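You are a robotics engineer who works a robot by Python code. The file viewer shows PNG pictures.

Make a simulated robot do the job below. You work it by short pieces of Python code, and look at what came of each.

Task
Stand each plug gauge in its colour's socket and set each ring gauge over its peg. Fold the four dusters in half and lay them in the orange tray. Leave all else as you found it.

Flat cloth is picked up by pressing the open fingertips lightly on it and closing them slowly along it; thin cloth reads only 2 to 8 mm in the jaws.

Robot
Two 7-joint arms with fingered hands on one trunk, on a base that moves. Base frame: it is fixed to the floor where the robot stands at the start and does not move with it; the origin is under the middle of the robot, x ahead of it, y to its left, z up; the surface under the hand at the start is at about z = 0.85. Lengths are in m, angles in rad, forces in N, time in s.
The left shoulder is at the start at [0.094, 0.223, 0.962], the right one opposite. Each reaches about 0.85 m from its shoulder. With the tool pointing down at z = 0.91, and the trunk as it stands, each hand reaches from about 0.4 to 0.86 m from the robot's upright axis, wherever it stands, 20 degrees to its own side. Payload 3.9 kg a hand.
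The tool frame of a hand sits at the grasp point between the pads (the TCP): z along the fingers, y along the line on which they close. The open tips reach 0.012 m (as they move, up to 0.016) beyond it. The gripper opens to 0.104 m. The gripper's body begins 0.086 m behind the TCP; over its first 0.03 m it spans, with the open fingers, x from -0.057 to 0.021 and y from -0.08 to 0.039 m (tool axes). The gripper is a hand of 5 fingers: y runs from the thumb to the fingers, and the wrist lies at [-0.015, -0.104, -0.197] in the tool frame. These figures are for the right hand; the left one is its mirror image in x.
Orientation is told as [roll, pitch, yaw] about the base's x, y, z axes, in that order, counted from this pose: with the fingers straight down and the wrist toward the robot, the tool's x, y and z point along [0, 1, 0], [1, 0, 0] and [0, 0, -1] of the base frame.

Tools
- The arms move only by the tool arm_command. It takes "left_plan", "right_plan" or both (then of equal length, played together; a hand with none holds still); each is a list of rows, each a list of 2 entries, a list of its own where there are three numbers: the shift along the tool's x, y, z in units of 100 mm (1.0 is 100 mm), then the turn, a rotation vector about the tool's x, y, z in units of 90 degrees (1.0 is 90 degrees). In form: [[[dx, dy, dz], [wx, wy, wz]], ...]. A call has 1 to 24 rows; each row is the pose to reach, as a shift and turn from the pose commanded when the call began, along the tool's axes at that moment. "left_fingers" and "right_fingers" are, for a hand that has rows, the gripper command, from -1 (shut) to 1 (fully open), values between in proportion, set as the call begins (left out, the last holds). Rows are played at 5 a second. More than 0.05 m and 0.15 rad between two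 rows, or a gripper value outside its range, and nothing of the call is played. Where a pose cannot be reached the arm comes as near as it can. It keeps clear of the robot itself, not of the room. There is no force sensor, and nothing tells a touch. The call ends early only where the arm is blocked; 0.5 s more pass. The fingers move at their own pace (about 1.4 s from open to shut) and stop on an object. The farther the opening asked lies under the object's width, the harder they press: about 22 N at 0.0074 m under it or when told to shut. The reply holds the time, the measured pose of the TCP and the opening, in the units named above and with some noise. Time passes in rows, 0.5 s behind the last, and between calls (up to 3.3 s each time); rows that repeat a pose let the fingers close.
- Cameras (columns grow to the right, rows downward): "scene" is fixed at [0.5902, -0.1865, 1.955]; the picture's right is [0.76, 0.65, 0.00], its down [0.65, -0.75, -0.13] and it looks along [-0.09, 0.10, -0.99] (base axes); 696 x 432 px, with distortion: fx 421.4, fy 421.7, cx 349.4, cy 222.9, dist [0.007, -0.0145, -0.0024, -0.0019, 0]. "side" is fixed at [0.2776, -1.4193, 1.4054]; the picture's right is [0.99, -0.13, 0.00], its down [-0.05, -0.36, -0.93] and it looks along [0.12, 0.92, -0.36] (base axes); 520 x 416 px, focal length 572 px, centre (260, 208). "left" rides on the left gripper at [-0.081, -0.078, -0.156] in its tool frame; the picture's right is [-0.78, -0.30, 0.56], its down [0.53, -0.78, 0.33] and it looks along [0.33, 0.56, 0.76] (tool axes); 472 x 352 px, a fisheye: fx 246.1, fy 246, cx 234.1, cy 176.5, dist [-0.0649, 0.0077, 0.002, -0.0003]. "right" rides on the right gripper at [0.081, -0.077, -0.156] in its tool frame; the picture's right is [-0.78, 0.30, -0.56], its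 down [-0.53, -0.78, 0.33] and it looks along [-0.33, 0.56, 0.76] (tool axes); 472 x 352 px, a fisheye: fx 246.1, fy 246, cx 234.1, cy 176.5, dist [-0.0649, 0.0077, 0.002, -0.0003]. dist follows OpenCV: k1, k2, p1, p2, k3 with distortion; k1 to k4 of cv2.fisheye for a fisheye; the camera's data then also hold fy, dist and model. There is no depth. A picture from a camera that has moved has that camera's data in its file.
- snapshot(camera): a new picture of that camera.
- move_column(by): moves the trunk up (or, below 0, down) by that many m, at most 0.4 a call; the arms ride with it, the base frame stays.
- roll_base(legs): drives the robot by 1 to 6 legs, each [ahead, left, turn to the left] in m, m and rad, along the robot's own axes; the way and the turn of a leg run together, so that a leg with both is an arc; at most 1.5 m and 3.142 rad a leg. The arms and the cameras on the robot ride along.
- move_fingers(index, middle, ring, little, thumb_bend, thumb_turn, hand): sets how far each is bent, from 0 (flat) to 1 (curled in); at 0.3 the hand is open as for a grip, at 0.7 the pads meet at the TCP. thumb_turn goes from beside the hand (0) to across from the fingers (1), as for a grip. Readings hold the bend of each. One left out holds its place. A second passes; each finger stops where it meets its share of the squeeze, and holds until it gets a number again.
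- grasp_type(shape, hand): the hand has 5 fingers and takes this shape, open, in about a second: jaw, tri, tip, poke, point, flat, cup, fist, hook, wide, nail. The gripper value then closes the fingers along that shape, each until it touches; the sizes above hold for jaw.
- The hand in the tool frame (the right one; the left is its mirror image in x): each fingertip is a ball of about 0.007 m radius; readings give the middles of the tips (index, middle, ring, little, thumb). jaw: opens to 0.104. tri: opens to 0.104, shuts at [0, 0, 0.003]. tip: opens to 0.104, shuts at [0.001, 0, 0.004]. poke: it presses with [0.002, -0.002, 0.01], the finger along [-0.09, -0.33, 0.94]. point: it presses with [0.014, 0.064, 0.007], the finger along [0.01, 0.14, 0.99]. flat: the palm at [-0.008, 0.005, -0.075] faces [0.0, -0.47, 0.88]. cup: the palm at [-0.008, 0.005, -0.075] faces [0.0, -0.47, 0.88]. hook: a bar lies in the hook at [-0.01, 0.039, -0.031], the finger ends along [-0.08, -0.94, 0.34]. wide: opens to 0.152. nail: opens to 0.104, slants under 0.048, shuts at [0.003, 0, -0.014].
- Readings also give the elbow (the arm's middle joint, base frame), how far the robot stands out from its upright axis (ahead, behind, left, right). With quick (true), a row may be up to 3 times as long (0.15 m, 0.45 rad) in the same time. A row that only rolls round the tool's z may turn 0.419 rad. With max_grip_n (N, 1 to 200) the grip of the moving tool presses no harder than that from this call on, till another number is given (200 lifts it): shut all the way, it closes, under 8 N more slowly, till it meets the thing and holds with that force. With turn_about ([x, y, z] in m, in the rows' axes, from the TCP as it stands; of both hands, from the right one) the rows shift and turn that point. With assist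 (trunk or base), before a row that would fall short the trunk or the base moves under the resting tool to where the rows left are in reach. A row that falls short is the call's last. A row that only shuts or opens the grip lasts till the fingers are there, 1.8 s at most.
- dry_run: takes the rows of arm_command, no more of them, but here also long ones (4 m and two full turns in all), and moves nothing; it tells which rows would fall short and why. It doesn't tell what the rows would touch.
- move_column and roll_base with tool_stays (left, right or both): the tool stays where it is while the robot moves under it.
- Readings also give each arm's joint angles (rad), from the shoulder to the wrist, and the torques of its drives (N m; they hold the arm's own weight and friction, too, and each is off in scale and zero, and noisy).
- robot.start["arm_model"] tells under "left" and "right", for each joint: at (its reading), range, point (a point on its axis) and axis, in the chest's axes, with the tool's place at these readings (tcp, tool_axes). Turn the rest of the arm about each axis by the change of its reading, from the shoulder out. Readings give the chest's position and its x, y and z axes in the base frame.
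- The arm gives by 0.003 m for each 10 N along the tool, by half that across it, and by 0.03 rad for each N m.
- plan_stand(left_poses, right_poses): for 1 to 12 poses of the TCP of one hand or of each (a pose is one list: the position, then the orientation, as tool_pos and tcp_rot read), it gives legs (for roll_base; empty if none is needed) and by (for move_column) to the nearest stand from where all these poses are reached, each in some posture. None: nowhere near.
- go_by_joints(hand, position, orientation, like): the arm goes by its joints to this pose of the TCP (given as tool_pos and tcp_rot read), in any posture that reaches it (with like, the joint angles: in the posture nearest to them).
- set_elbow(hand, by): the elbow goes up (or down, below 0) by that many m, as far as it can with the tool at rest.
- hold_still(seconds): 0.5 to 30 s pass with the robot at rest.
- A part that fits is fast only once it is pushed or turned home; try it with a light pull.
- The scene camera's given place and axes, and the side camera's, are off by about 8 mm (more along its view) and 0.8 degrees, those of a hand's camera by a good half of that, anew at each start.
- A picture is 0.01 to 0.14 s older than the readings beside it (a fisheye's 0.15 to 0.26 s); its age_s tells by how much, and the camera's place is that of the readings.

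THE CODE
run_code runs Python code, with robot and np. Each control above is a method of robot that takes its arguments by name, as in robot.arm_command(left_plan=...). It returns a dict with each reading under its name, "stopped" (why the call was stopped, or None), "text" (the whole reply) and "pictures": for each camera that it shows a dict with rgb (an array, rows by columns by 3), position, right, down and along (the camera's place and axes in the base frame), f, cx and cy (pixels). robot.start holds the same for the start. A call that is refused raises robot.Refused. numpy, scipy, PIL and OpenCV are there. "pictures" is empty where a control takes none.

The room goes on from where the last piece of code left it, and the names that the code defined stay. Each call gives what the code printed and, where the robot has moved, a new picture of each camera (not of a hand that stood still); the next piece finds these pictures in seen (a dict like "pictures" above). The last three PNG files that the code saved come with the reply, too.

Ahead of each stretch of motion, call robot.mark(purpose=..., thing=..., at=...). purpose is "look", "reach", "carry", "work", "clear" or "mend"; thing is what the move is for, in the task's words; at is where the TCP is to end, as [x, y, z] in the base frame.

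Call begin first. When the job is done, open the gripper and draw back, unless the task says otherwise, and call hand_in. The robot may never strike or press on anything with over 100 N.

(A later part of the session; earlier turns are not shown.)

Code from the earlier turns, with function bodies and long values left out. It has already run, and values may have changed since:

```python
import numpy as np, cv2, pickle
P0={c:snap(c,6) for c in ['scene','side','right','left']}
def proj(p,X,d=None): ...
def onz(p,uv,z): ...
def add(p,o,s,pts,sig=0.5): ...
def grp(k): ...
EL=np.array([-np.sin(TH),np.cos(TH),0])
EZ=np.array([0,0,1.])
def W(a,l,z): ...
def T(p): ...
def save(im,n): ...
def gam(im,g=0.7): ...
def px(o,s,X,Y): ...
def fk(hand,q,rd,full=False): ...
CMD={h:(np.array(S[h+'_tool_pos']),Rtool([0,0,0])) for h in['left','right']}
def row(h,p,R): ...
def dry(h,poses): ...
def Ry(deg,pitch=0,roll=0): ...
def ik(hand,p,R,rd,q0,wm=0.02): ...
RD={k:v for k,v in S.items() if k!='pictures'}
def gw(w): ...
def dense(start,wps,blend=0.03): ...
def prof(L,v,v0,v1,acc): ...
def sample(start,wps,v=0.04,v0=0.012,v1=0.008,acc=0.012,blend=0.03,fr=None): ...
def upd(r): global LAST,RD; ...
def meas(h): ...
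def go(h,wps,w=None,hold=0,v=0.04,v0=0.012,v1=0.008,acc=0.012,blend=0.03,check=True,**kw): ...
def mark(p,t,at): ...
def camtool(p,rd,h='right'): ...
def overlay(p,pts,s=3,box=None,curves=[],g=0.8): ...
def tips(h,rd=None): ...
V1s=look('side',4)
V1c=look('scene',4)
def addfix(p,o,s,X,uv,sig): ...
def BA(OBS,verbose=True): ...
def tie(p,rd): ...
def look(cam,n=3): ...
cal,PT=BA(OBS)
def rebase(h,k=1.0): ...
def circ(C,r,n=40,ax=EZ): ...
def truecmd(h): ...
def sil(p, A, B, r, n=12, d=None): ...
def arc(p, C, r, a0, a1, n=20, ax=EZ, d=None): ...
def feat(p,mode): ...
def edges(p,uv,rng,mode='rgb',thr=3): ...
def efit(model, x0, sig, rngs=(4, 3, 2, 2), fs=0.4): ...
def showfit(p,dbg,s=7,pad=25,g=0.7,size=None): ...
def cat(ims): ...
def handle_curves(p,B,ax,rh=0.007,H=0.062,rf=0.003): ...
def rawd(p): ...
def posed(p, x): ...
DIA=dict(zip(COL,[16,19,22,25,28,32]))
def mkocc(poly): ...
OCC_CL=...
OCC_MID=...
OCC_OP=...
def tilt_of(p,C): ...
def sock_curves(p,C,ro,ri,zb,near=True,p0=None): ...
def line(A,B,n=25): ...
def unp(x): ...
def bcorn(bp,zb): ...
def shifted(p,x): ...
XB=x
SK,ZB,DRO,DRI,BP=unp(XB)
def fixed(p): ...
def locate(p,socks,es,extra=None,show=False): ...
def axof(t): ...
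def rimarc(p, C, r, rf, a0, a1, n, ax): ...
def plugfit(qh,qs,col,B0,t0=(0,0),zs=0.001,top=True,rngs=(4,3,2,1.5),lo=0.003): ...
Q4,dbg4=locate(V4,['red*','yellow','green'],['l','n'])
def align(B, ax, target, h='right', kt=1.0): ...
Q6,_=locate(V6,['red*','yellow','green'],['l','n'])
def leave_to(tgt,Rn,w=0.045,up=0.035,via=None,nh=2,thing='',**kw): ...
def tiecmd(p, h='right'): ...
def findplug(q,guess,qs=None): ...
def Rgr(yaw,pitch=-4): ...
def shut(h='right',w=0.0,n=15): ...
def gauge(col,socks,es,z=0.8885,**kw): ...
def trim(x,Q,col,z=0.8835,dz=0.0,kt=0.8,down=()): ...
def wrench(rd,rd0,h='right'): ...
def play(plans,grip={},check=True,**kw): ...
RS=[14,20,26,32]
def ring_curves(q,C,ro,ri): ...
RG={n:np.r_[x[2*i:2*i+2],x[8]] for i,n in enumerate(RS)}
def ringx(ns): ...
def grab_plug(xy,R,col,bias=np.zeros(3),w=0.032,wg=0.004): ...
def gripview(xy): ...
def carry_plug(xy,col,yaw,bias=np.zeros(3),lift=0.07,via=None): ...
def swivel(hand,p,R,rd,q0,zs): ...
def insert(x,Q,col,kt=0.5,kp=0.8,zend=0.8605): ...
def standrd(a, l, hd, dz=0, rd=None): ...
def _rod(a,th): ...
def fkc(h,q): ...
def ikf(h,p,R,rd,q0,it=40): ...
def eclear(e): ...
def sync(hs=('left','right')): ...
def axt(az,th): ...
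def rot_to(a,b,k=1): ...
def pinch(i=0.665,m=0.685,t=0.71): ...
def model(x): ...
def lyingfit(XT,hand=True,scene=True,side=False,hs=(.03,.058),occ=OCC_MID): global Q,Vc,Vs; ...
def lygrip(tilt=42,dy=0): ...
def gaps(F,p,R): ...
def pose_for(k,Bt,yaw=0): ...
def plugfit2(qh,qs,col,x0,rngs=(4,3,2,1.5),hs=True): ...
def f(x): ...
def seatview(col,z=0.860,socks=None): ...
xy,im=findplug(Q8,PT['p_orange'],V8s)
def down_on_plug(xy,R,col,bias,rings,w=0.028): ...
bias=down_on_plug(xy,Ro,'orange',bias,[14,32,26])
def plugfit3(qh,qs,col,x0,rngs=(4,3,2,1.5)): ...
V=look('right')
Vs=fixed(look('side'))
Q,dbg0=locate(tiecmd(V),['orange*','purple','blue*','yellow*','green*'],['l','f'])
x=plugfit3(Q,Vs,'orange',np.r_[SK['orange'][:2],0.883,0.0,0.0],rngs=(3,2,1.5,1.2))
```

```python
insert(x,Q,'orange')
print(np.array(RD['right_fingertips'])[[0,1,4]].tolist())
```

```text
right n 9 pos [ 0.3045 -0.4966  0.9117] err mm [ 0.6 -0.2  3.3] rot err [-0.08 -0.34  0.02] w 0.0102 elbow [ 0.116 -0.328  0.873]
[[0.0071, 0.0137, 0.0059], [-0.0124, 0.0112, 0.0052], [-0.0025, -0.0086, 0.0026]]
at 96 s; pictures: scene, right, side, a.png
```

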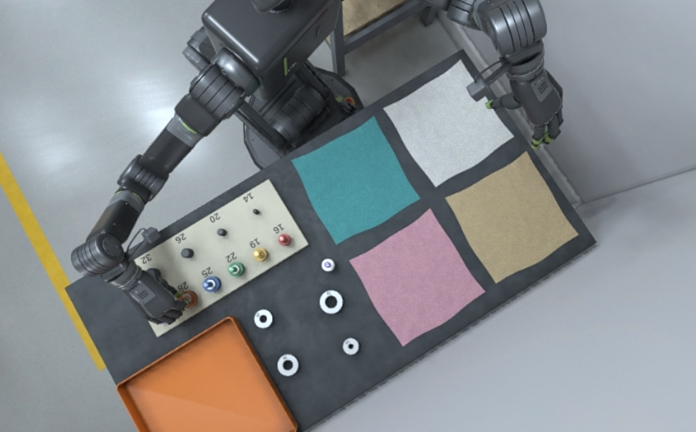

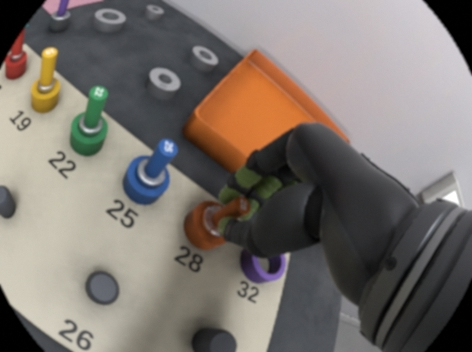

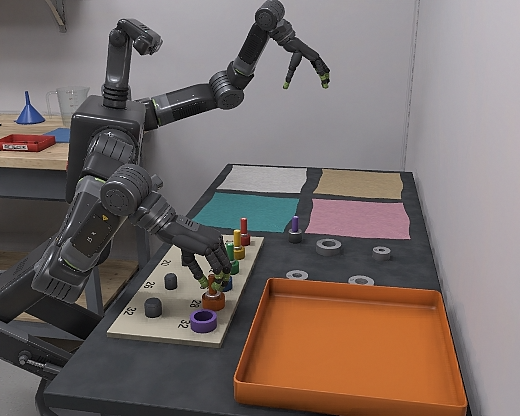

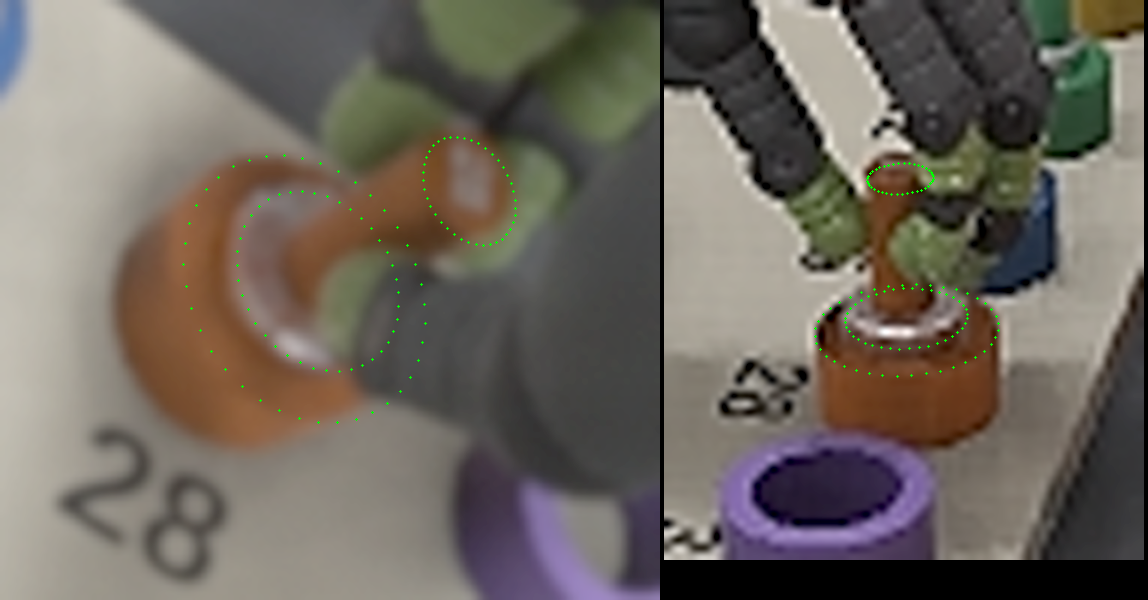

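```python
GOFF=np.array([0.0,0.003,0.003])
Rp=Rgr(-10,-6)
tgt=np.r_[PT['p_purple'][:2]+[.001,0],0.897]-Rp@GOFF;tgt[2]=0.942
mark('reach','purple plug gauge',tgt)
leave_to(tgt,Rp,w=0.04,up=0.062,nh=3,via=[(tgt-0.08*EL+0.025*EZ,Rp)])
V8=look('right');V8['occ']=OCC_MID;V8s=fixed(look('side'))
Q8,dbg8=locate(tiecmd(V8),['red*'],['l'],ringx([20,32]));bias=Q8['tcp'][0]-CMD['right'][0];print(bias)
xy,im=findplug(Q8,PT['p_purple'],V8s);save(im,'a.png')
```

```text
right n 17 pos [ 0.5142 -0.2067  0.9427] err mm [-0.6  0.5  0.7] rot err [ 0.2   0.12 -0.01] w 0.0396 elbow [ 0.267 -0.327  1.093]
hand pose off by [-1.   0.3 -1.5  2.8  0.1  1.1] (82, 0.11)
[-0.0017  0.0005 -0.0011]
plug [ 0.517  -0.2078  0.0004] (63, 0.29) from guess [-0.0685  0.0265]
at 101 s; pictures: scene, right, side, a.png
```

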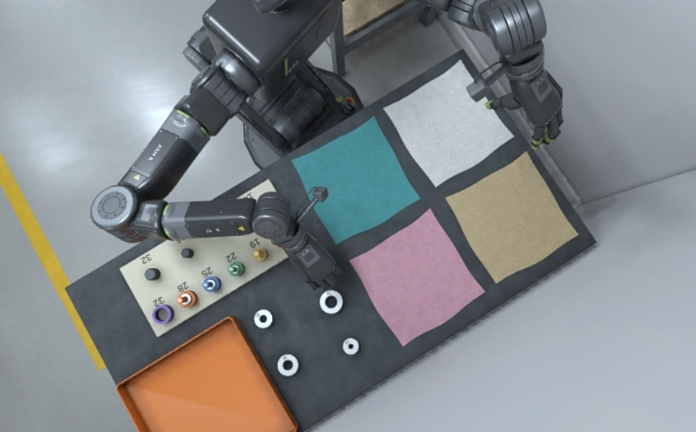

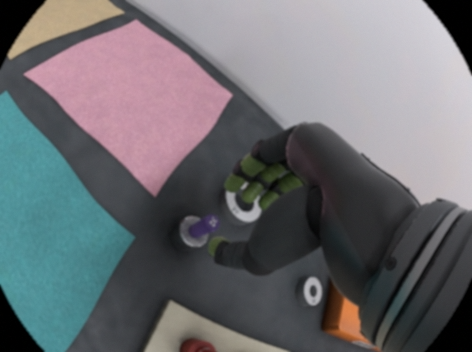

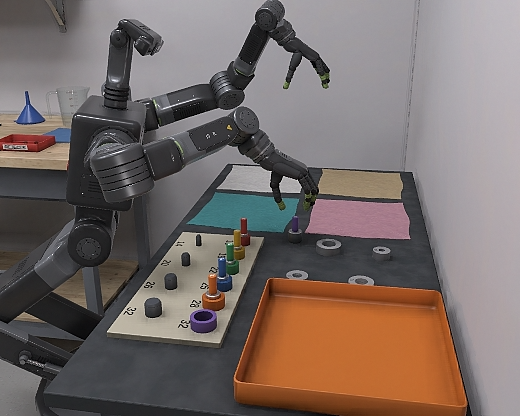

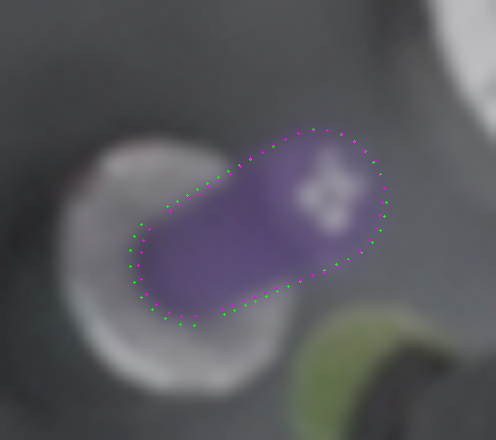

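```python
bias=down_on_plug(xy,Rp,'purple',bias,[20,32])
pinch(0.672,0.695,0.70)
gripview(xy)
```

```text
right n 4 pos [ 0.5155 -0.2081  0.9004] err mm [ 0.  -0.4  1.6] rot err [0.31 0.1  0.  ] w 0.0289 elbow [ 0.266 -0.329  1.08 ]
hand pose off by [-0.5  0.5 -1.1  1.1 -0.2 -0.5] (11, 0.1)
plug [ 0.5183 -0.2084 -0.0011] (48, 0.36) from guess [ 1.2713 -0.6154]
bias [-0.0009  0.0004 -0.0003] handle in tool [-0.0004  0.0035  0.0038] [0.     0.0021 0.0037]
pinch w 0.01 [[0.0054, 0.0166, 0.0059], [-0.0116, 0.0097, 0.005], [0.0011, -0.0071, 0.0026]] [0.6, 0.67, 0.59, 0.59, 0.72, 1.0] 103.5
at 103 s; pictures: scene, right, side, a.png
```

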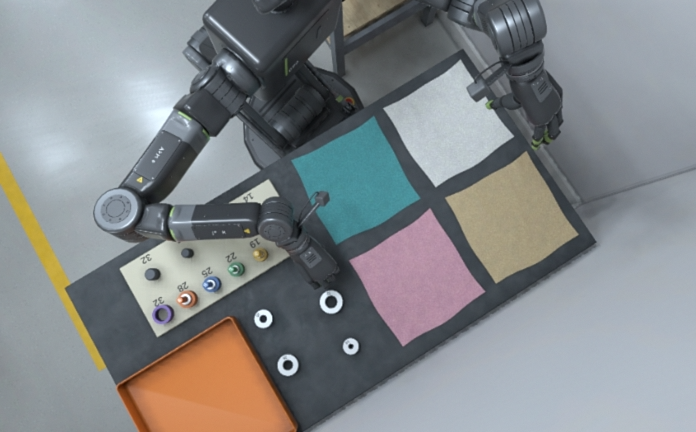

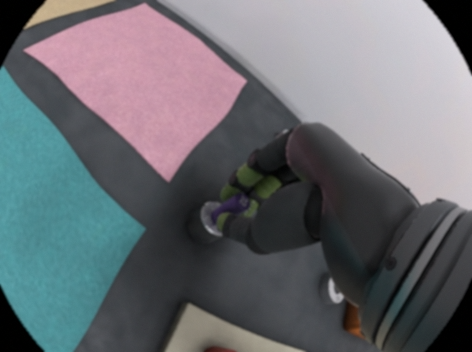

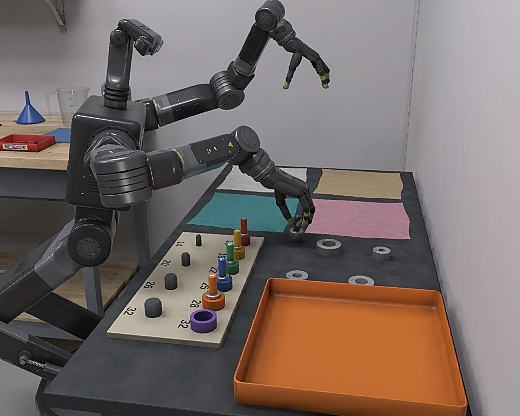

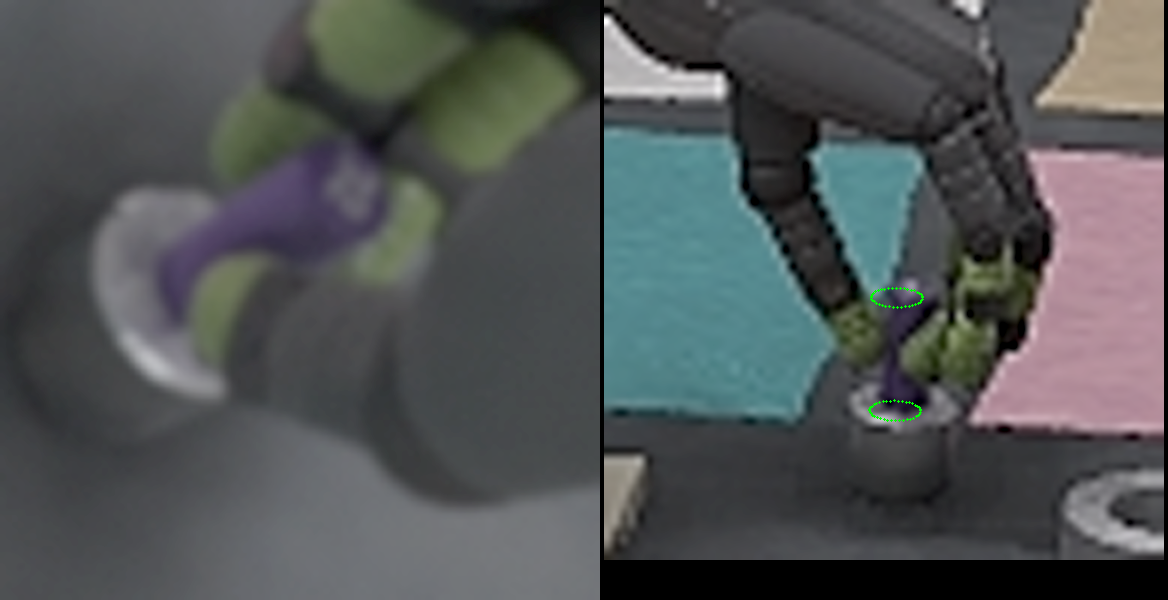

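```python
def elbowpath(ps,h='right',rd=None,q=None):
    rd=rd or RD;q=np.array(RD[h+'_joint angles']) if q is None else q;out=[]
    for p,R in ps:
        q,e,m,j,pts=ikf(h,p,R,rd,q,20);fa=min(eclear(pts[3]+f*(pts[5]-pts[3])) for f in(0,.2,.4));out.append((fa,e,m))
    o=np.array(out);return 'elbow clear %.3f err %.3f margin %.2f'%(o[:,0].min(),o[:,1].max(),o[:,2].min()),o[:,0].min()
p,R=CMD['right'];via=[(W(0.505,-0.40,0.972),Rgr(-20,-6))]
t,c=elbowpath(sample((p,R),[(p+.07*EZ,R)]+via+[(np.r_[SK['purple'][:2],.96],Rgr(-22,-6)),(np.r_[SK['purple'][:2],.908],Rgr(-22,-8))]));print(t);assert c>0.09
hov=carry_plug(xy,'purple',-22,bias,lift=0.07,via=via)
V=look('right');V['occ']=OCC_CL;Vs=fixed(look('side'))
Q,dbg0=locate(tiecmd(V),['orange*','purple*','blue*','yellow*','green*'],['r','f'])
x=plugfit3(Q,Vs,'purple',np.r_[SK['purple'][:2]+[0.001,-.002],0.886,0.03,0.0],rngs=(5,4,3,2,1.5,1.2))
```

```text
elbow clear 0.109 err 0.000 margin 0.28
right n 17 pos [ 0.2871 -0.5642  0.9322] err mm [ 0.6  0.6 -1.4] rot err [0.31 0.17 0.19] w 0.0104 elbow [ 0.143 -0.343  0.902]
[[0.0055, 0.0187, 0.006], [-0.0107, 0.0088, 0.0038], [0.0002, -0.0075, 0.0025]]
hand pose off by [ 0.4 -1.4 -0.8 -2.7  0.9  3.2] (104, 0.11)
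[ 0.2907 -0.5681  0.8832  0.0732  0.0054  0.001 ] (73, 0.26)
off mm [ 2.83 -1.64  2.12] tilt deg [4.2 0.3]
at 107 s; pictures: scene, right, side, a.png
```

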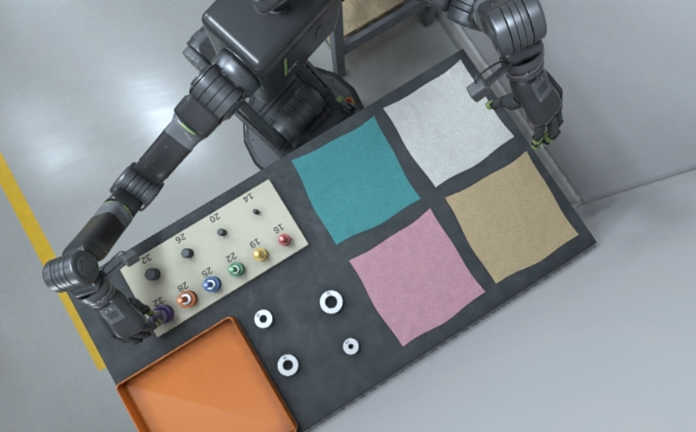

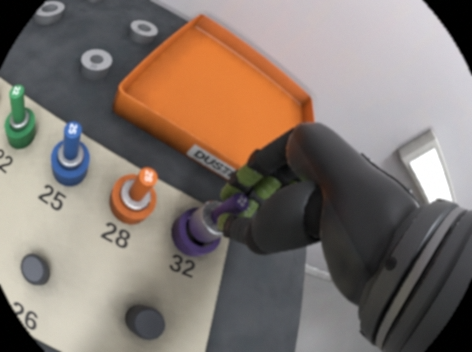

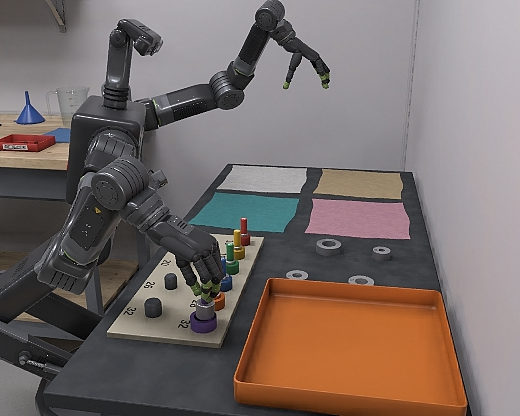

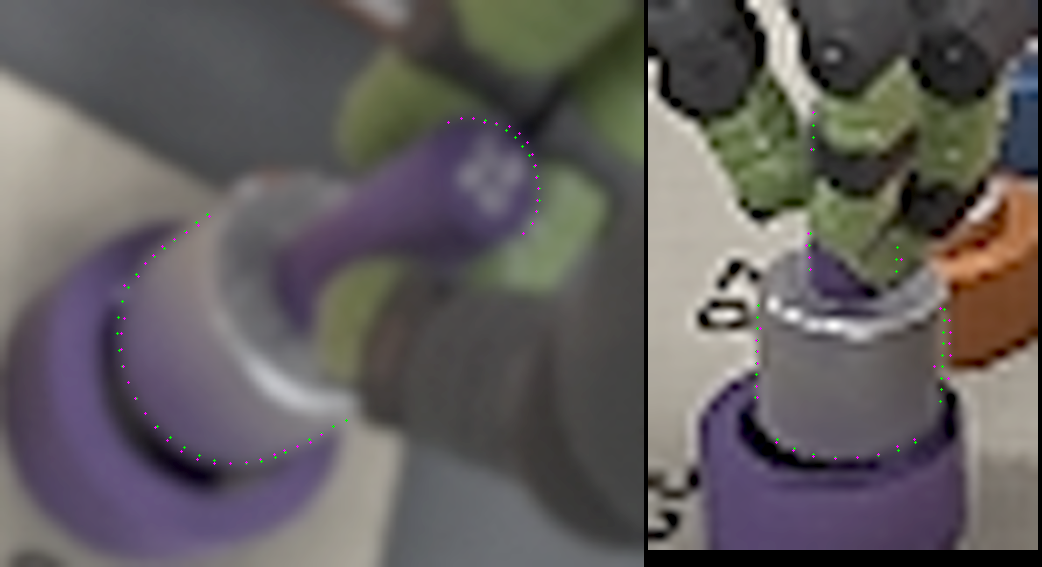

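```python
trim(x,Q,'purple',z=0.8835)
V=look('right');V['occ']=OCC_CL;Vs=fixed(look('side'))
Q,dbg0=locate(tiecmd(V),['orange*','purple*','blue*','yellow*','green*'],['r','f'])
x=plugfit3(Q,Vs,'purple',np.r_[SK['purple'][:2],0.8835,0.01,0.0],rngs=(3,2,1.5,1.2))
print(np.array(RD['right_fingertips'])[[0,1,4]].tolist())
```

```text
right n 2 pos [ 0.2815 -0.5643  0.9344] err mm [ 0.6 -1.   0.8] rot err [ 0.23 -0.02  0.29] w 0.0105 elbow [ 0.134 -0.341  0.896]
hand pose off by [ 0.4 -1.9 -1.7 -2.6  0.3  2.8] (107, 0.11)
[ 0.2878 -0.568   0.8839  0.0152  0.0115  0.0007] (78, 0.15)
off mm [-0.09 -1.54  2.76] tilt deg [0.9 0.7]
[[0.0055, 0.0187, 0.006], [-0.0107, 0.0088, 0.0038], [0.0002, -0.0075, 0.0025]]
at 109 s; pictures: scene, right, side, a.png
```

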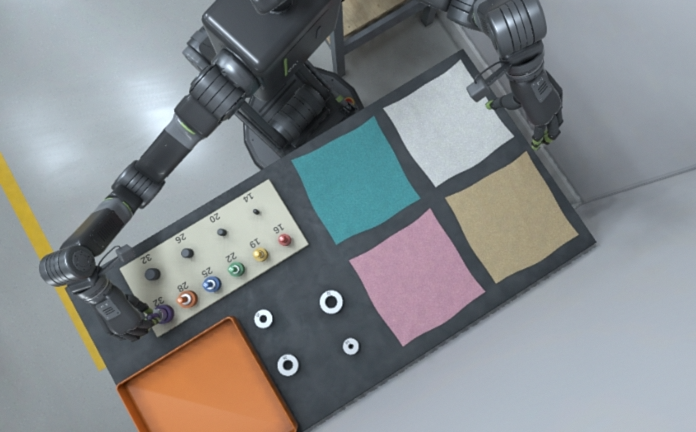

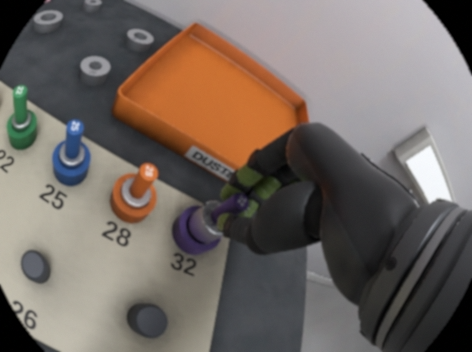

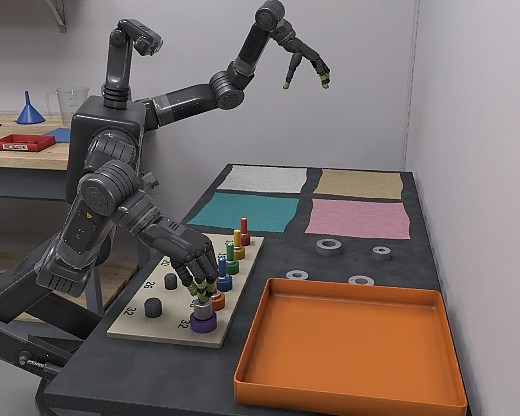

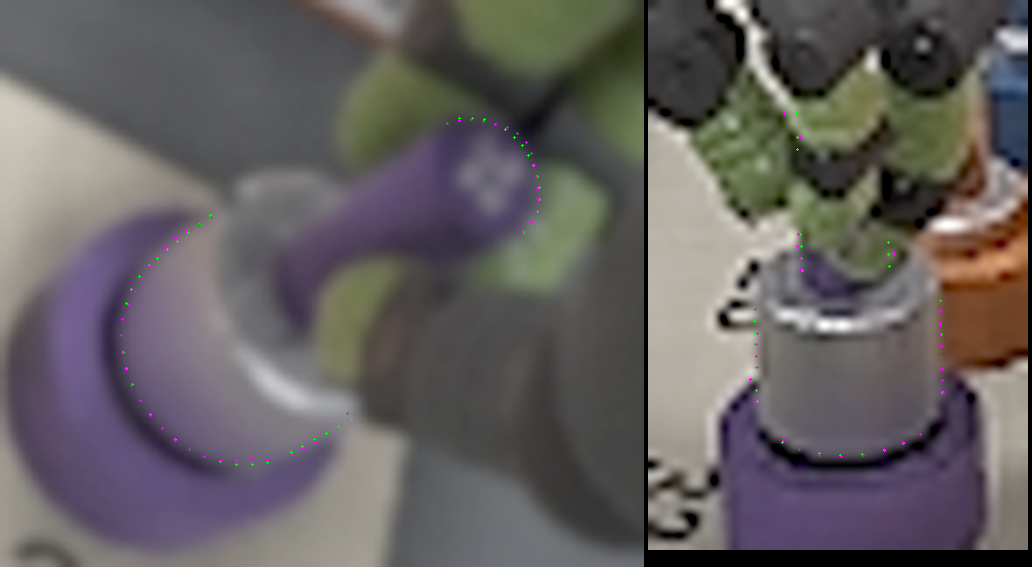

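```python
insert(x,Q,'purple',kp=0.9,zend=0.861)
print(np.array(RD['right_fingertips'])[[0,1,4]].tolist())
```

```text
right n 9 pos [ 0.2815 -0.5633  0.9125] err mm [ 0.9 -1.1  1.8] rot err [0.2  0.11 0.18] w 0.0104 elbow [ 0.129 -0.331  0.883]
[[0.0055, 0.0187, 0.006], [-0.0107, 0.0088, 0.0038], [-0.0002, -0.0057, 0.003]]
at 111 s; pictures: scene, right, side, a.png
```

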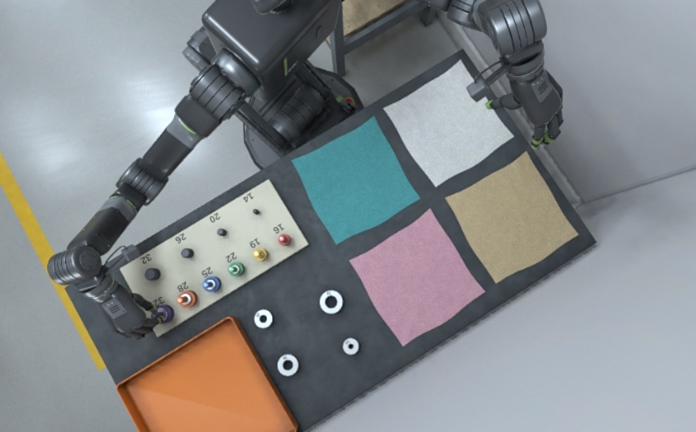

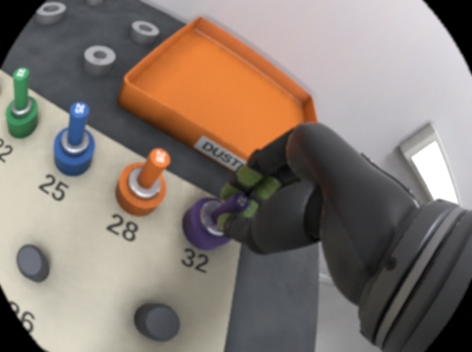

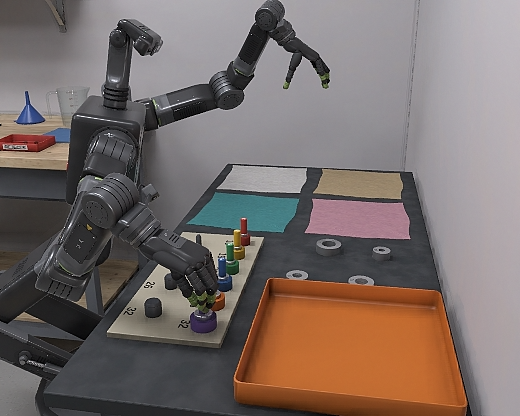

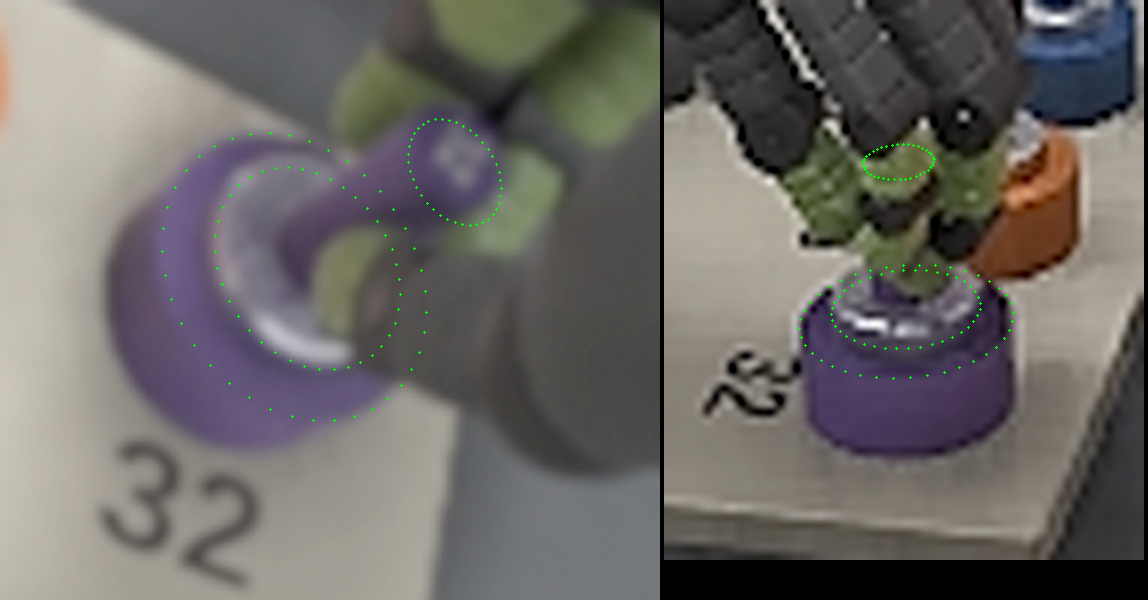

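```python
V=look('right');V['occ']=OCC_CL
Qn_,_=locate(tiecmd(V),['orange*','purple*','blue*','green*'],['r','f'])
Qp0=posed(P0['right'],XB[21:27]);Sc1=fixed(V1c);Sd1=fixed(V1s)
PV=[(Qp0,[14,20]),(Q4,[14]),(Q6,[14]),(Qn_,[26,32]),(Sc1,RS),(Sd1,RS)]
def peg_curves(q,xy,r,rt,zt,zs):
    B=np.r_[xy,ZB];c=[]
    if q['name']=='scene': return [arc(q,np.r_[xy,zt],rt,100,260,10),arc(q,B,r,-70,70,10)]
    c+=sil(q,B+.002*EZ,np.r_[xy,zs],r,7)+[arc(q,B,r,-70,70,10),arc(q,np.r_[xy,zt],rt,125,235,7)]
    return c
def model(x):
    o=[]
    for q,ns in PV:
        for n in ns:
            i=RS.index(n);o+=[(q,proj(q,c),'rgb') for c in peg_curves(q,x[2*i:2*i+2],n/2000+x[8],n/2000+x[9],x[10],0.879)]
    return o
ea=np.array([np.cos(BP[2]),np.sin(BP[2])]);el=np.array([-ea[1],ea[0]])
x0=np.r_[np.concatenate([BP[:2]-0.04*ea+l*el for l in(.15,.05,-.05,-.15)]),-0.001,-0.0035,0.888]
x,sd,q,dbg=efit(model,x0,[.002]*8+[.001,.001,.002],rngs=(3,2,1.5));print(x,q,((x-x0)*1000).round(1))
PG={n:x[2*i:2*i+2] for i,n in enumerate(RS)};PGR=x[8];PGT=x[9];PGZ=x[10]
save(cat([showfit(Qn_,dbg,5,10),showfit(Qp0,dbg,5,10),showfit(Sd1,dbg,6,8)]),'a.png')
```

```text
hand pose off by [ 0.1 -1.6 -0.2 -2.3  0.4  3.2] (102, 0.12)
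[ 0.2892 -0.2256  0.2589 -0.3217  0.2291 -0.4173  0.1991 -0.5128 -0.0009 -0.002   0.8858] (384, 0.17) [ 0.2  0.6 -0.4  0.1 -0.4 -0.1 -0.7 -0.1  0.1  1.5 -2.2]
at 111 s; pictures: a.png
```

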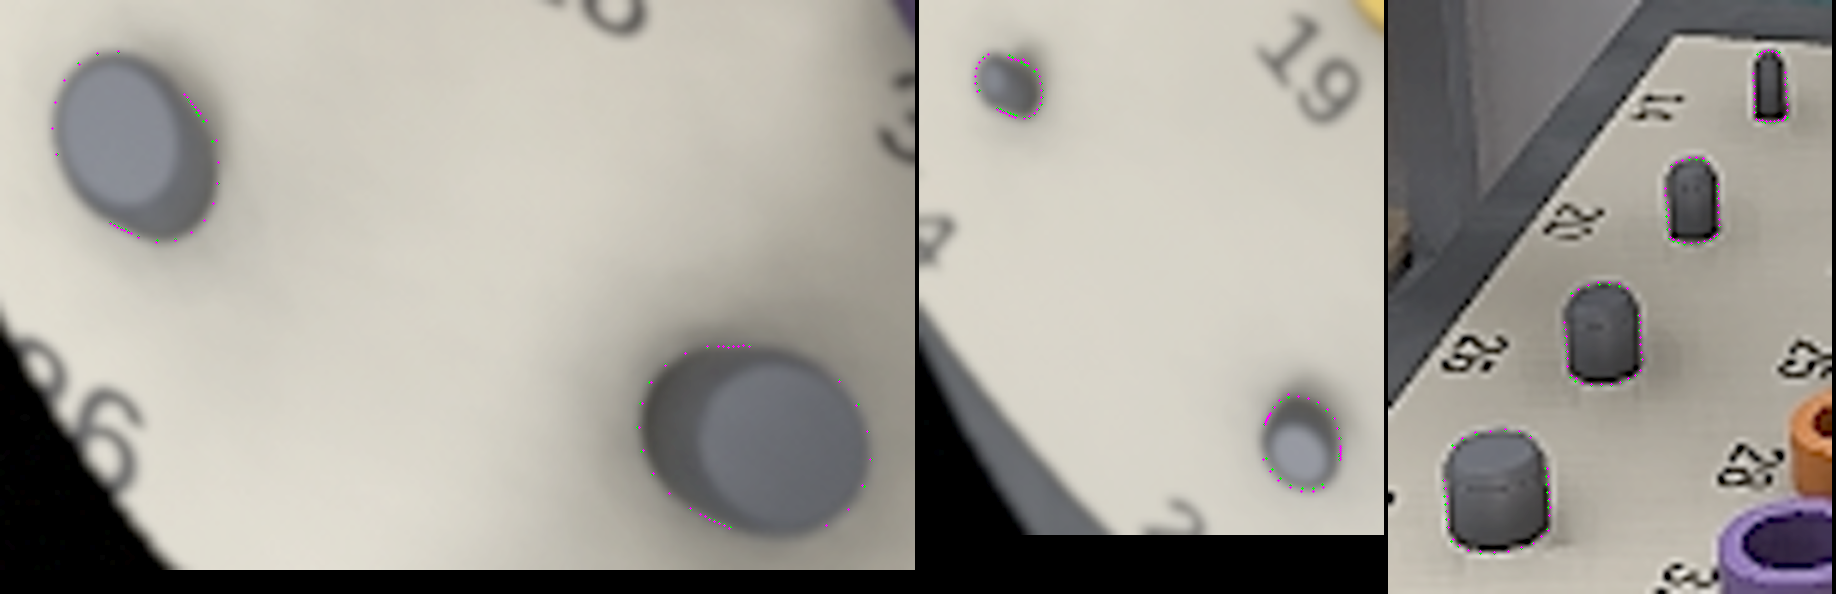

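```python
ROFF=np.array([-0.0012,0.0005,0.003])
def ring_hover(n,yaw,pitch=-2,z=0.905):
    R=Rgr(yaw,pitch);t=np.r_[RG[n][:2],0.86]-R@ROFF;t[2]=z;return t,R
def ringfit(Q,n,C0,a0=0,a1=350,zs=0.001,tilt=0.005,qs=None,rngs=(5,3,2,1.5),show=True):
    Qn={k:v for k,v in Q.items() if k!='occ'}
    if 'occ2' in Q: Qn['occ']=Q['occ2']
    def model(x):
        C=x[:3];ax=axof(x[3:5]);ro=n/2000+x[5];ri=n/2000+x[6]
        o=[(Qn,proj(Q,arc(Q,C,ro,a0,a1,44,ax)),'rgb'),(Qn,proj(Q,arc(Q,C,ri,0,345,24,ax)),'rgb')]
        if qs is not None:
            o+=[(qs,proj(qs,c),'rgb') for c in sil(qs,C-.013*ax,C-.003*ax,ro,5)]+[(qs,proj(qs,arc(qs,C-.016*ax,ro,-70,70,14,ax)),'rgb')]
        return o
    x,sd,q,dbg=efit(model,np.r_[C0,0,0,0.0125,-0.0004],[.003,.003,zs,tilt,tilt,.0002,.0003],rngs=rngs)
    print('ring',x,q)
    if show: save(cat([showfit(Qn,dbg,6,22)]+([showfit(qs,dbg,9,14)] if qs is not None else [])),'a.png')
    return x
t,Rr=ring_hover(20,5)
mark('reach','ring gauge 20',t)
p,R=CMD['right']
print(elbowpath(sample((p,R),[(p+.06*EZ,R),(t+.04*EZ-.03*EL,Rr),(t,Rr),(t-.042*EZ,Rr)]))[0])
leave_to(t,Rr,w=0.066,up=0.06,nh=2,via=[(t+.045*EZ-.04*EL,Rr)])
V=look('right');V['occ']=OCC_OP
Q,dbg=locate(tiecmd(V),['red*','yellow*'],['l','f'],ringx([32,14]));bias=Q['tcp'][0]-CMD['right'][0];print(bias)
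x=ringfit(Q,20,RG[20]);print((x[:3]-RG[20])*1000)
```

```text
elbow clear 0.105 err 0.000 margin 0.29
right n 14 pos [ 0.4819 -0.4123  0.9041] err mm [ 0.3 -0.3 -0.9] rot err [ 0.18 -0.1  -0.07] w 0.066 elbow [ 0.203 -0.354  1.003]
hand pose off by [ 0.5 -1.2 -1.1 -1.8  1.4 -0.1] (134, 0.13)
[ 0.0003 -0.0013 -0.0014]
ring [ 0.4827 -0.4134  0.8661  0.0015 -0.0003  0.0126 -0.0005] (67, 0.07)
[ 0.3487 -0.2441  0.2034]
at 116 s; pictures: scene, right, side, a.png
```

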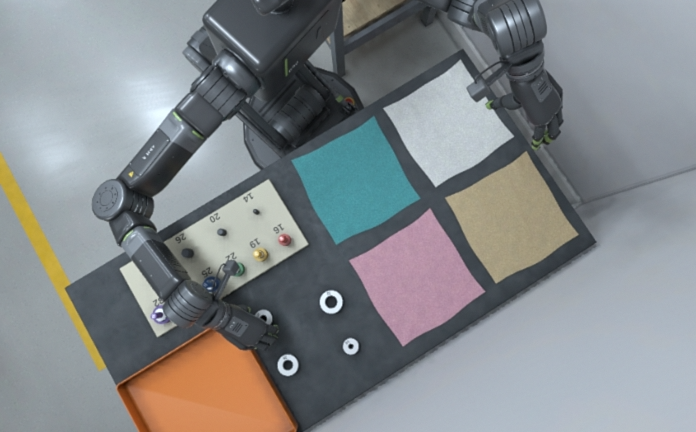

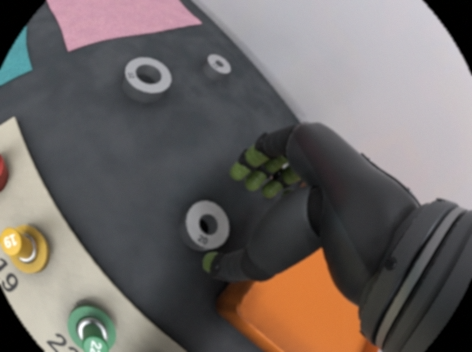

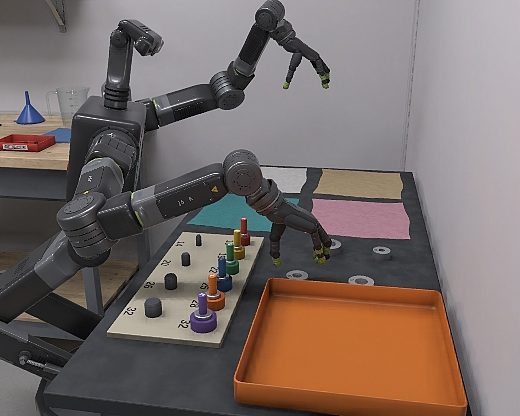

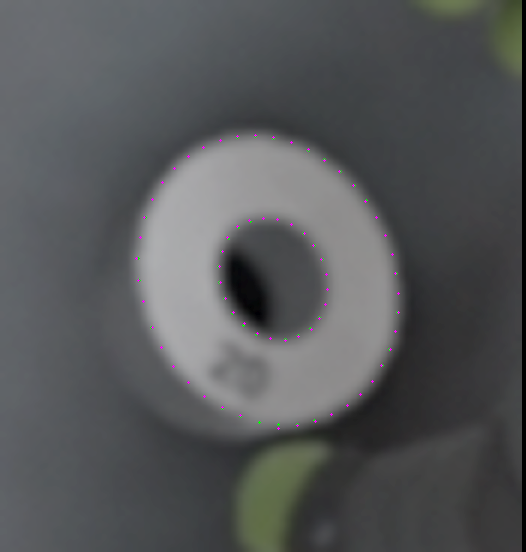

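```python
def nf(y): return 0.56-(y-0.0253)/0.125
def nt(y): return 0.56+(y+0.0261)/0.130
def grab_ring(n,xy,R,bias):
    r=n/2000+0.0127;t=np.r_[xy,0.8615]-R@ROFF-bias
    mark('reach','ring gauge %d'%n,t)
    go('right',[(t+0.022*EZ,R),(t,R)],w=2*r+0.016,v=0.02,v0=0.01,v1=0.004,acc=0.006,blend=0.01,max_grip_n=18)
    Re=r+0.006
    pinch(nf(np.sqrt(Re**2-0.0074**2)-0.005),nf(np.sqrt(Re**2-0.010**2)-0.005),nt(-Re+0.004))
    V=look('right');V['occ']=OCC_CL;Q=tiecmd(V)
    Q=posed(Q,np.r_[CMD['right'][0]+bias-Q['tcp'][0],0,0,0]);Q['occ2']=OCCR
    x=ringfit(Q,n,np.r_[xy,0.866],tilt=0.03);pt,Rq=Q['tcp'];print('in tool',Rq.T@(x[:3]-pt));return Rq.T@(x[:3]-pt)
OCCR=mkocc([(262,140),(295,118),(320,118),(365,150),(420,196),(472,196),(472,352),(362,352),(355,308),(326,285),(316,246),(264,278),(240,278),(205,262),(203,240),(246,232),(256,208),(275,192),(262,190)])
off=grab_ring(20,x[:2],Rr,bias)
```

```text
right n 4 pos [ 0.4827 -0.4112  0.8669] err mm [ 1.  -0.3  1.1] rot err [ 0.18 -0.1  -0.07] w 0.0612 elbow [ 0.197 -0.356  0.988]
pinch w 0.0368 [[0.0061, 0.0226, 0.0052], [-0.0123, 0.023, 0.0039], [0.0022, -0.0289, 0.0038]] [0.57, 0.58, 0.46, 0.47, 0.57, 1.0] 117.9
ring [ 0.4819 -0.4144  0.8658  0.022   0.0068  0.0124 -0.0003] (49, 0.12)
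in tool [-0.0022 -0.0001 -0.0014]
at 118 s; pictures: scene, right, side, a.png
```

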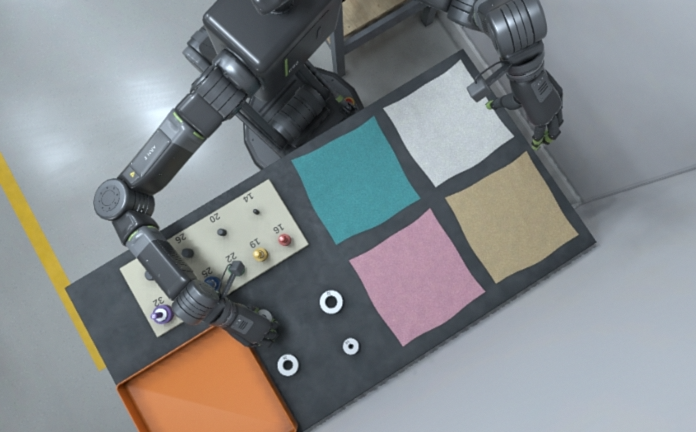

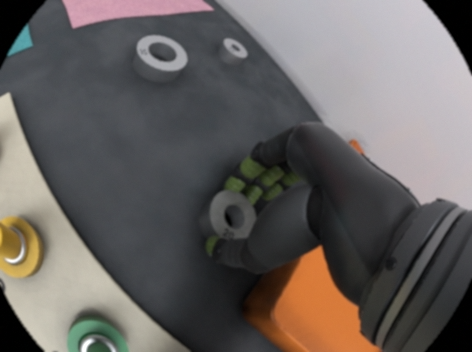

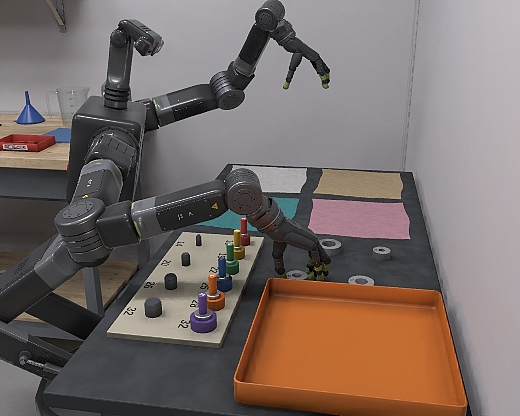

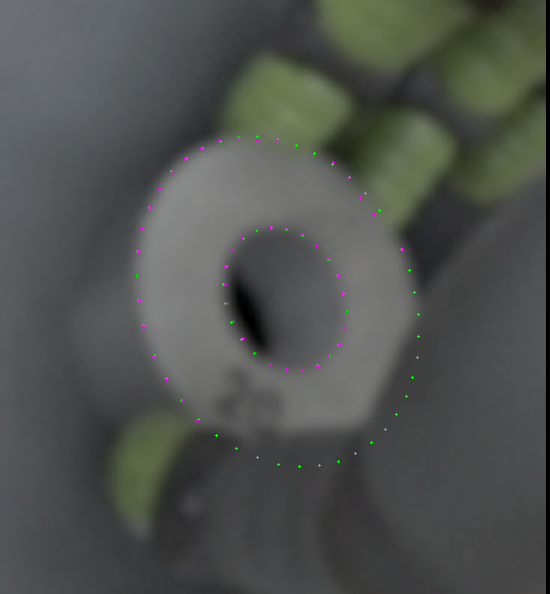

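```python
def carry_ring(n,off,yaw,bias2=np.array([0,-0.0008,0.0]),pitch=-2,via=None):
    p,R=CMD['right'];Rn=Rgr(yaw,pitch);tgt=np.r_[PG[n],0.9075]-Rn@off-bias2
    d=tgt-p;d[2]=0;d/=np.linalg.norm(d)
    wps=[(np.r_[p[:2],0.935],R),(np.r_[(p+0.04*d)[:2],0.965],R)]+(via or [])+[(np.r_[(tgt-0.012*d)[:2],0.962],Rn),(tgt+0.03*EZ,Rn),(tgt,Rn)]
    t,c=elbowpath(sample((p,R),wps+[(tgt-0.032*EZ,Rn)]));print(t);assert c>0.09
    t=dry('right',wps+[(tgt-0.033*EZ,Rn)])
    if 'every row is in reach' not in t: print(t[:400]);raise Exception('reach')
    mark('carry','ring gauge %d to its peg'%n,tgt-0.031*EZ)
    go('right',wps,v=0.042,v0=0.006,v1=0.005,acc=0.008,blend=0.025)
    print(np.array(RD['right_fingertips'])[[0,1,4]].tolist())
def pegx(ns): return lambda q:[(c,'rgb') for n in ns for c in peg_curves(q,PG[n],n/2000+PGR,n/2000+PGT,PGZ,0.879)]
def gauge_ring(n,off,socks,es,pegs,side=True):
    V=look('right');V['occ']=OCCR2;Vs=fixed(look('side'))
    Q,dbg=locate(tiecmd(V),socks,es,pegx(pegs));Q['occ2']=OCCR;pt,Rq=Q['tcp']
    save(showfit(dbg[0][0],dbg,3,10),'b.png')
    x=ringfit(Q,n,pt+Rq@off,zs=0.0012,tilt=0.04,qs=Vs if side else None)
    bot=x[:3]-0.016*axof(x[3:5])
    print('foot off mm',((bot[:2]-PG[n])*1000).round(2),'z',bot[2].round(4),'tilt',np.degrees(x[3:5]).round(1),'tcp-cmd',((pt-CMD['right'][0])*1000).round(1))
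    return np.r_[bot,x[3:5]],Q
OCCR2=mkocc([(195,205),(215,175),(240,150),(260,133),(295,118),(320,118),(365,150),(420,196),(472,196),(472,352),(362,352),(355,308),(326,285),(316,252),(268,281),(243,281),(203,268),(193,238)])
carry_ring(20,off,20)
x,Q=gauge_ring(20,off,['red*','yellow*'],['l','n'],[14])
```

```text
elbow clear 0.110 err 0.000 margin 0.16
right n 13 pos [ 0.2573 -0.3216  0.9052] err mm [-1.  -2.8 -0.9] rot err [ 0.44 -0.03  0.13] w 0.0367 elbow [ 0.049 -0.331  0.887]
[[0.0043, 0.0211, 0.0045], [-0.0103, 0.021, 0.0036], [0.0011, -0.0306, 0.0041]]
hand pose off by [-0.9 -1.4  1.2  3.9  2.4  4.2] (115, 0.12)
ring [ 0.2556 -0.3263  0.9052 -0.0268 -0.0212  0.0125 -0.0001] (67, 0.27)
foot off mm [-2.81 -4.33] z 0.8892 tilt [-1.5 -1.2] tcp-cmd [-1.7 -2.6  0.9]
at 121 s; pictures: scene, right, side, b.png, a.png
```

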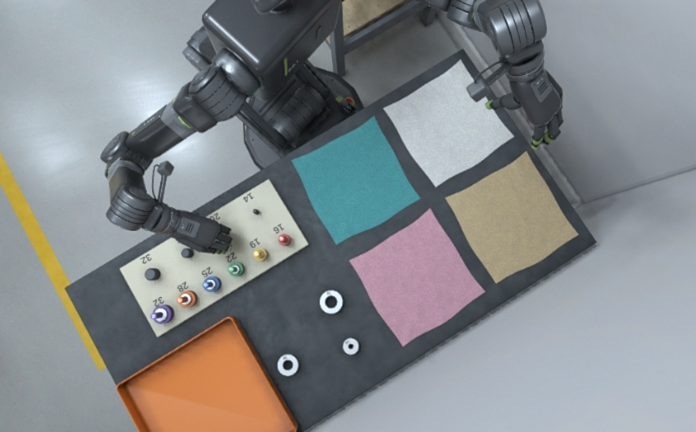

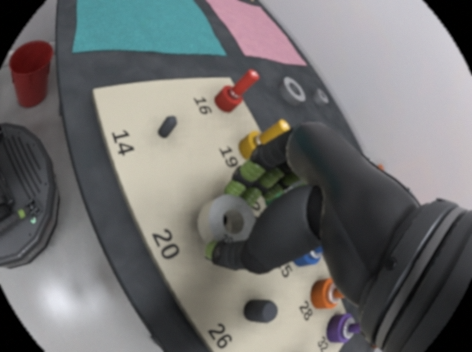

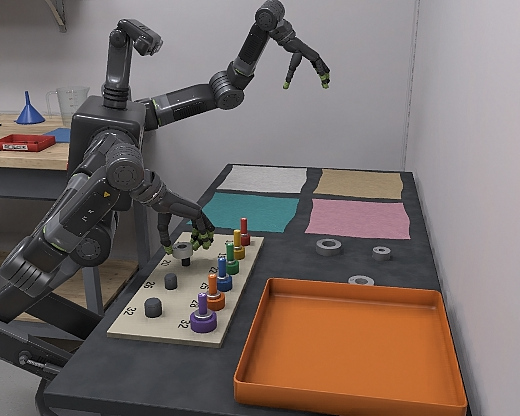

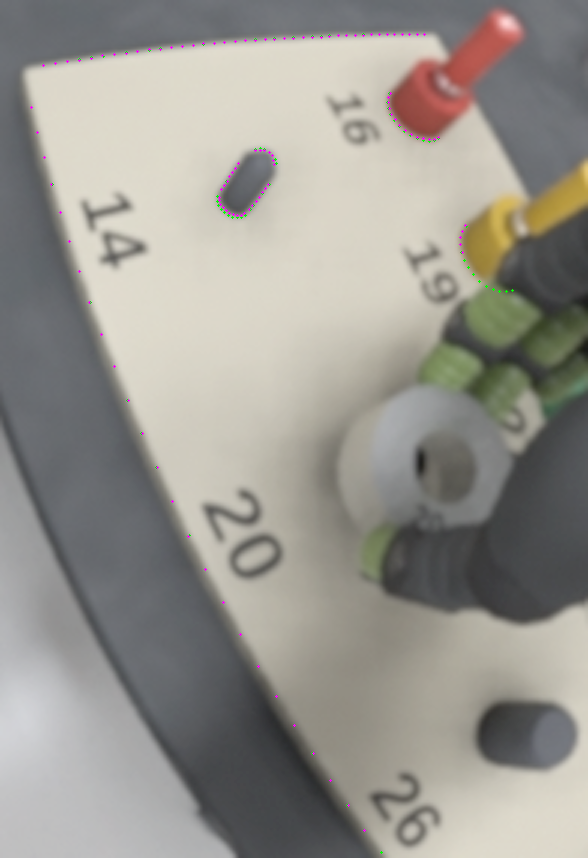

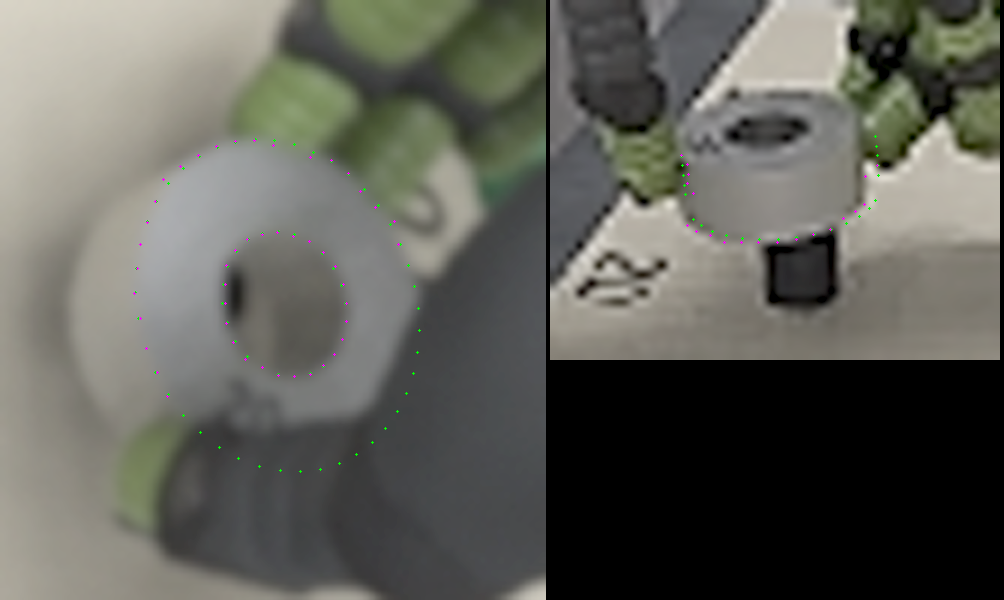

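```python
def ringfit2(Q,qs,n,x0,rngs=(3,2,1.5,1.2)):
    Qn={k:v for k,v in Q.items() if k!='occ'};Qn['occ']=OCCR
    def model(x):
        C=x[:3];ax=axof(x[3:5]);ro=n/2000+x[5];ri=n/2000+x[6]
        o=[(Qn,proj(Q,arc(Q,C,ro,0,350,44,ax)),'rgb'),(Qn,proj(Q,arc(Q,C,ri,0,345,24,ax)),'rgb'),(Qn,proj(Q,arc(Q,C-.016*ax,ro,-60,60,14,ax)),'rgb')]
        rs=n/2000+x[7]
        o+=[(qs,proj(qs,arc(qs,C-.016*ax,rs,-80,80,20,ax)),'rgb'),(qs,proj(qs,arc(qs,C,rs,120,240,14,ax)),'rgb'),(qs,proj(qs,arc(qs,C,n/2000-.0005,0,345,20,ax)),'rgb')]
        o+=[(qs,proj(qs,c),'rgb') for c in sil(qs,C-.015*ax,C-.007*ax,rs,4)]
        return o
    x,sd,q,dbg=efit(model,np.r_[x0[:5],0.0122,-0.0004,0.012],[.003,.003,.003,.05,.05,.0005,.0005,.0004],rngs=rngs)
    bot=x[:3]-0.016*axof(x[3:5]);print('ring',x,q,sd[:3])
    print('foot off mm',((bot[:2]-PG[n])*1000).round(2),'z',bot[2].round(4),'tilt',np.degrees(x[3:5]).round(1))
    save(cat([showfit(Qn,dbg,6,16),showfit(qs,dbg,12,14)]),'a.png');return np.r_[bot,x[3:5]]
Vs=fixed(look('side',6))
x=ringfit2(Q,Vs,20,np.r_[0.2535,-0.3245,0.9075,0,0])
pt,Rq=Q['tcp'];print('in tool',Rq.T@(x[:3]+.016*axof(x[3:5])-pt))
for uv in[(30,104),(33,55)]: print(T(onz(Q,uv,0.0)[0]),T(onz(Q,uv,0.25)[0]))
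```

```text
ring [ 0.2546 -0.3261  0.9062  0.0136 -0.0347  0.0128 -0.0001  0.012 ] (107, 0.26) [0.0001 0.0001 0.0002]
foot off mm [-4.46 -3.91] z 0.8902 tilt [ 0.8 -2. ]
in tool [-0.0038 -0.0036  0.0007]
[0.1584 0.6387 0.    ] [0.174 0.436 0.25 ]
[0.1753 1.0315 0.    ] [0.1869 0.7361 0.25  ]
at 121 s; pictures: a.png
```

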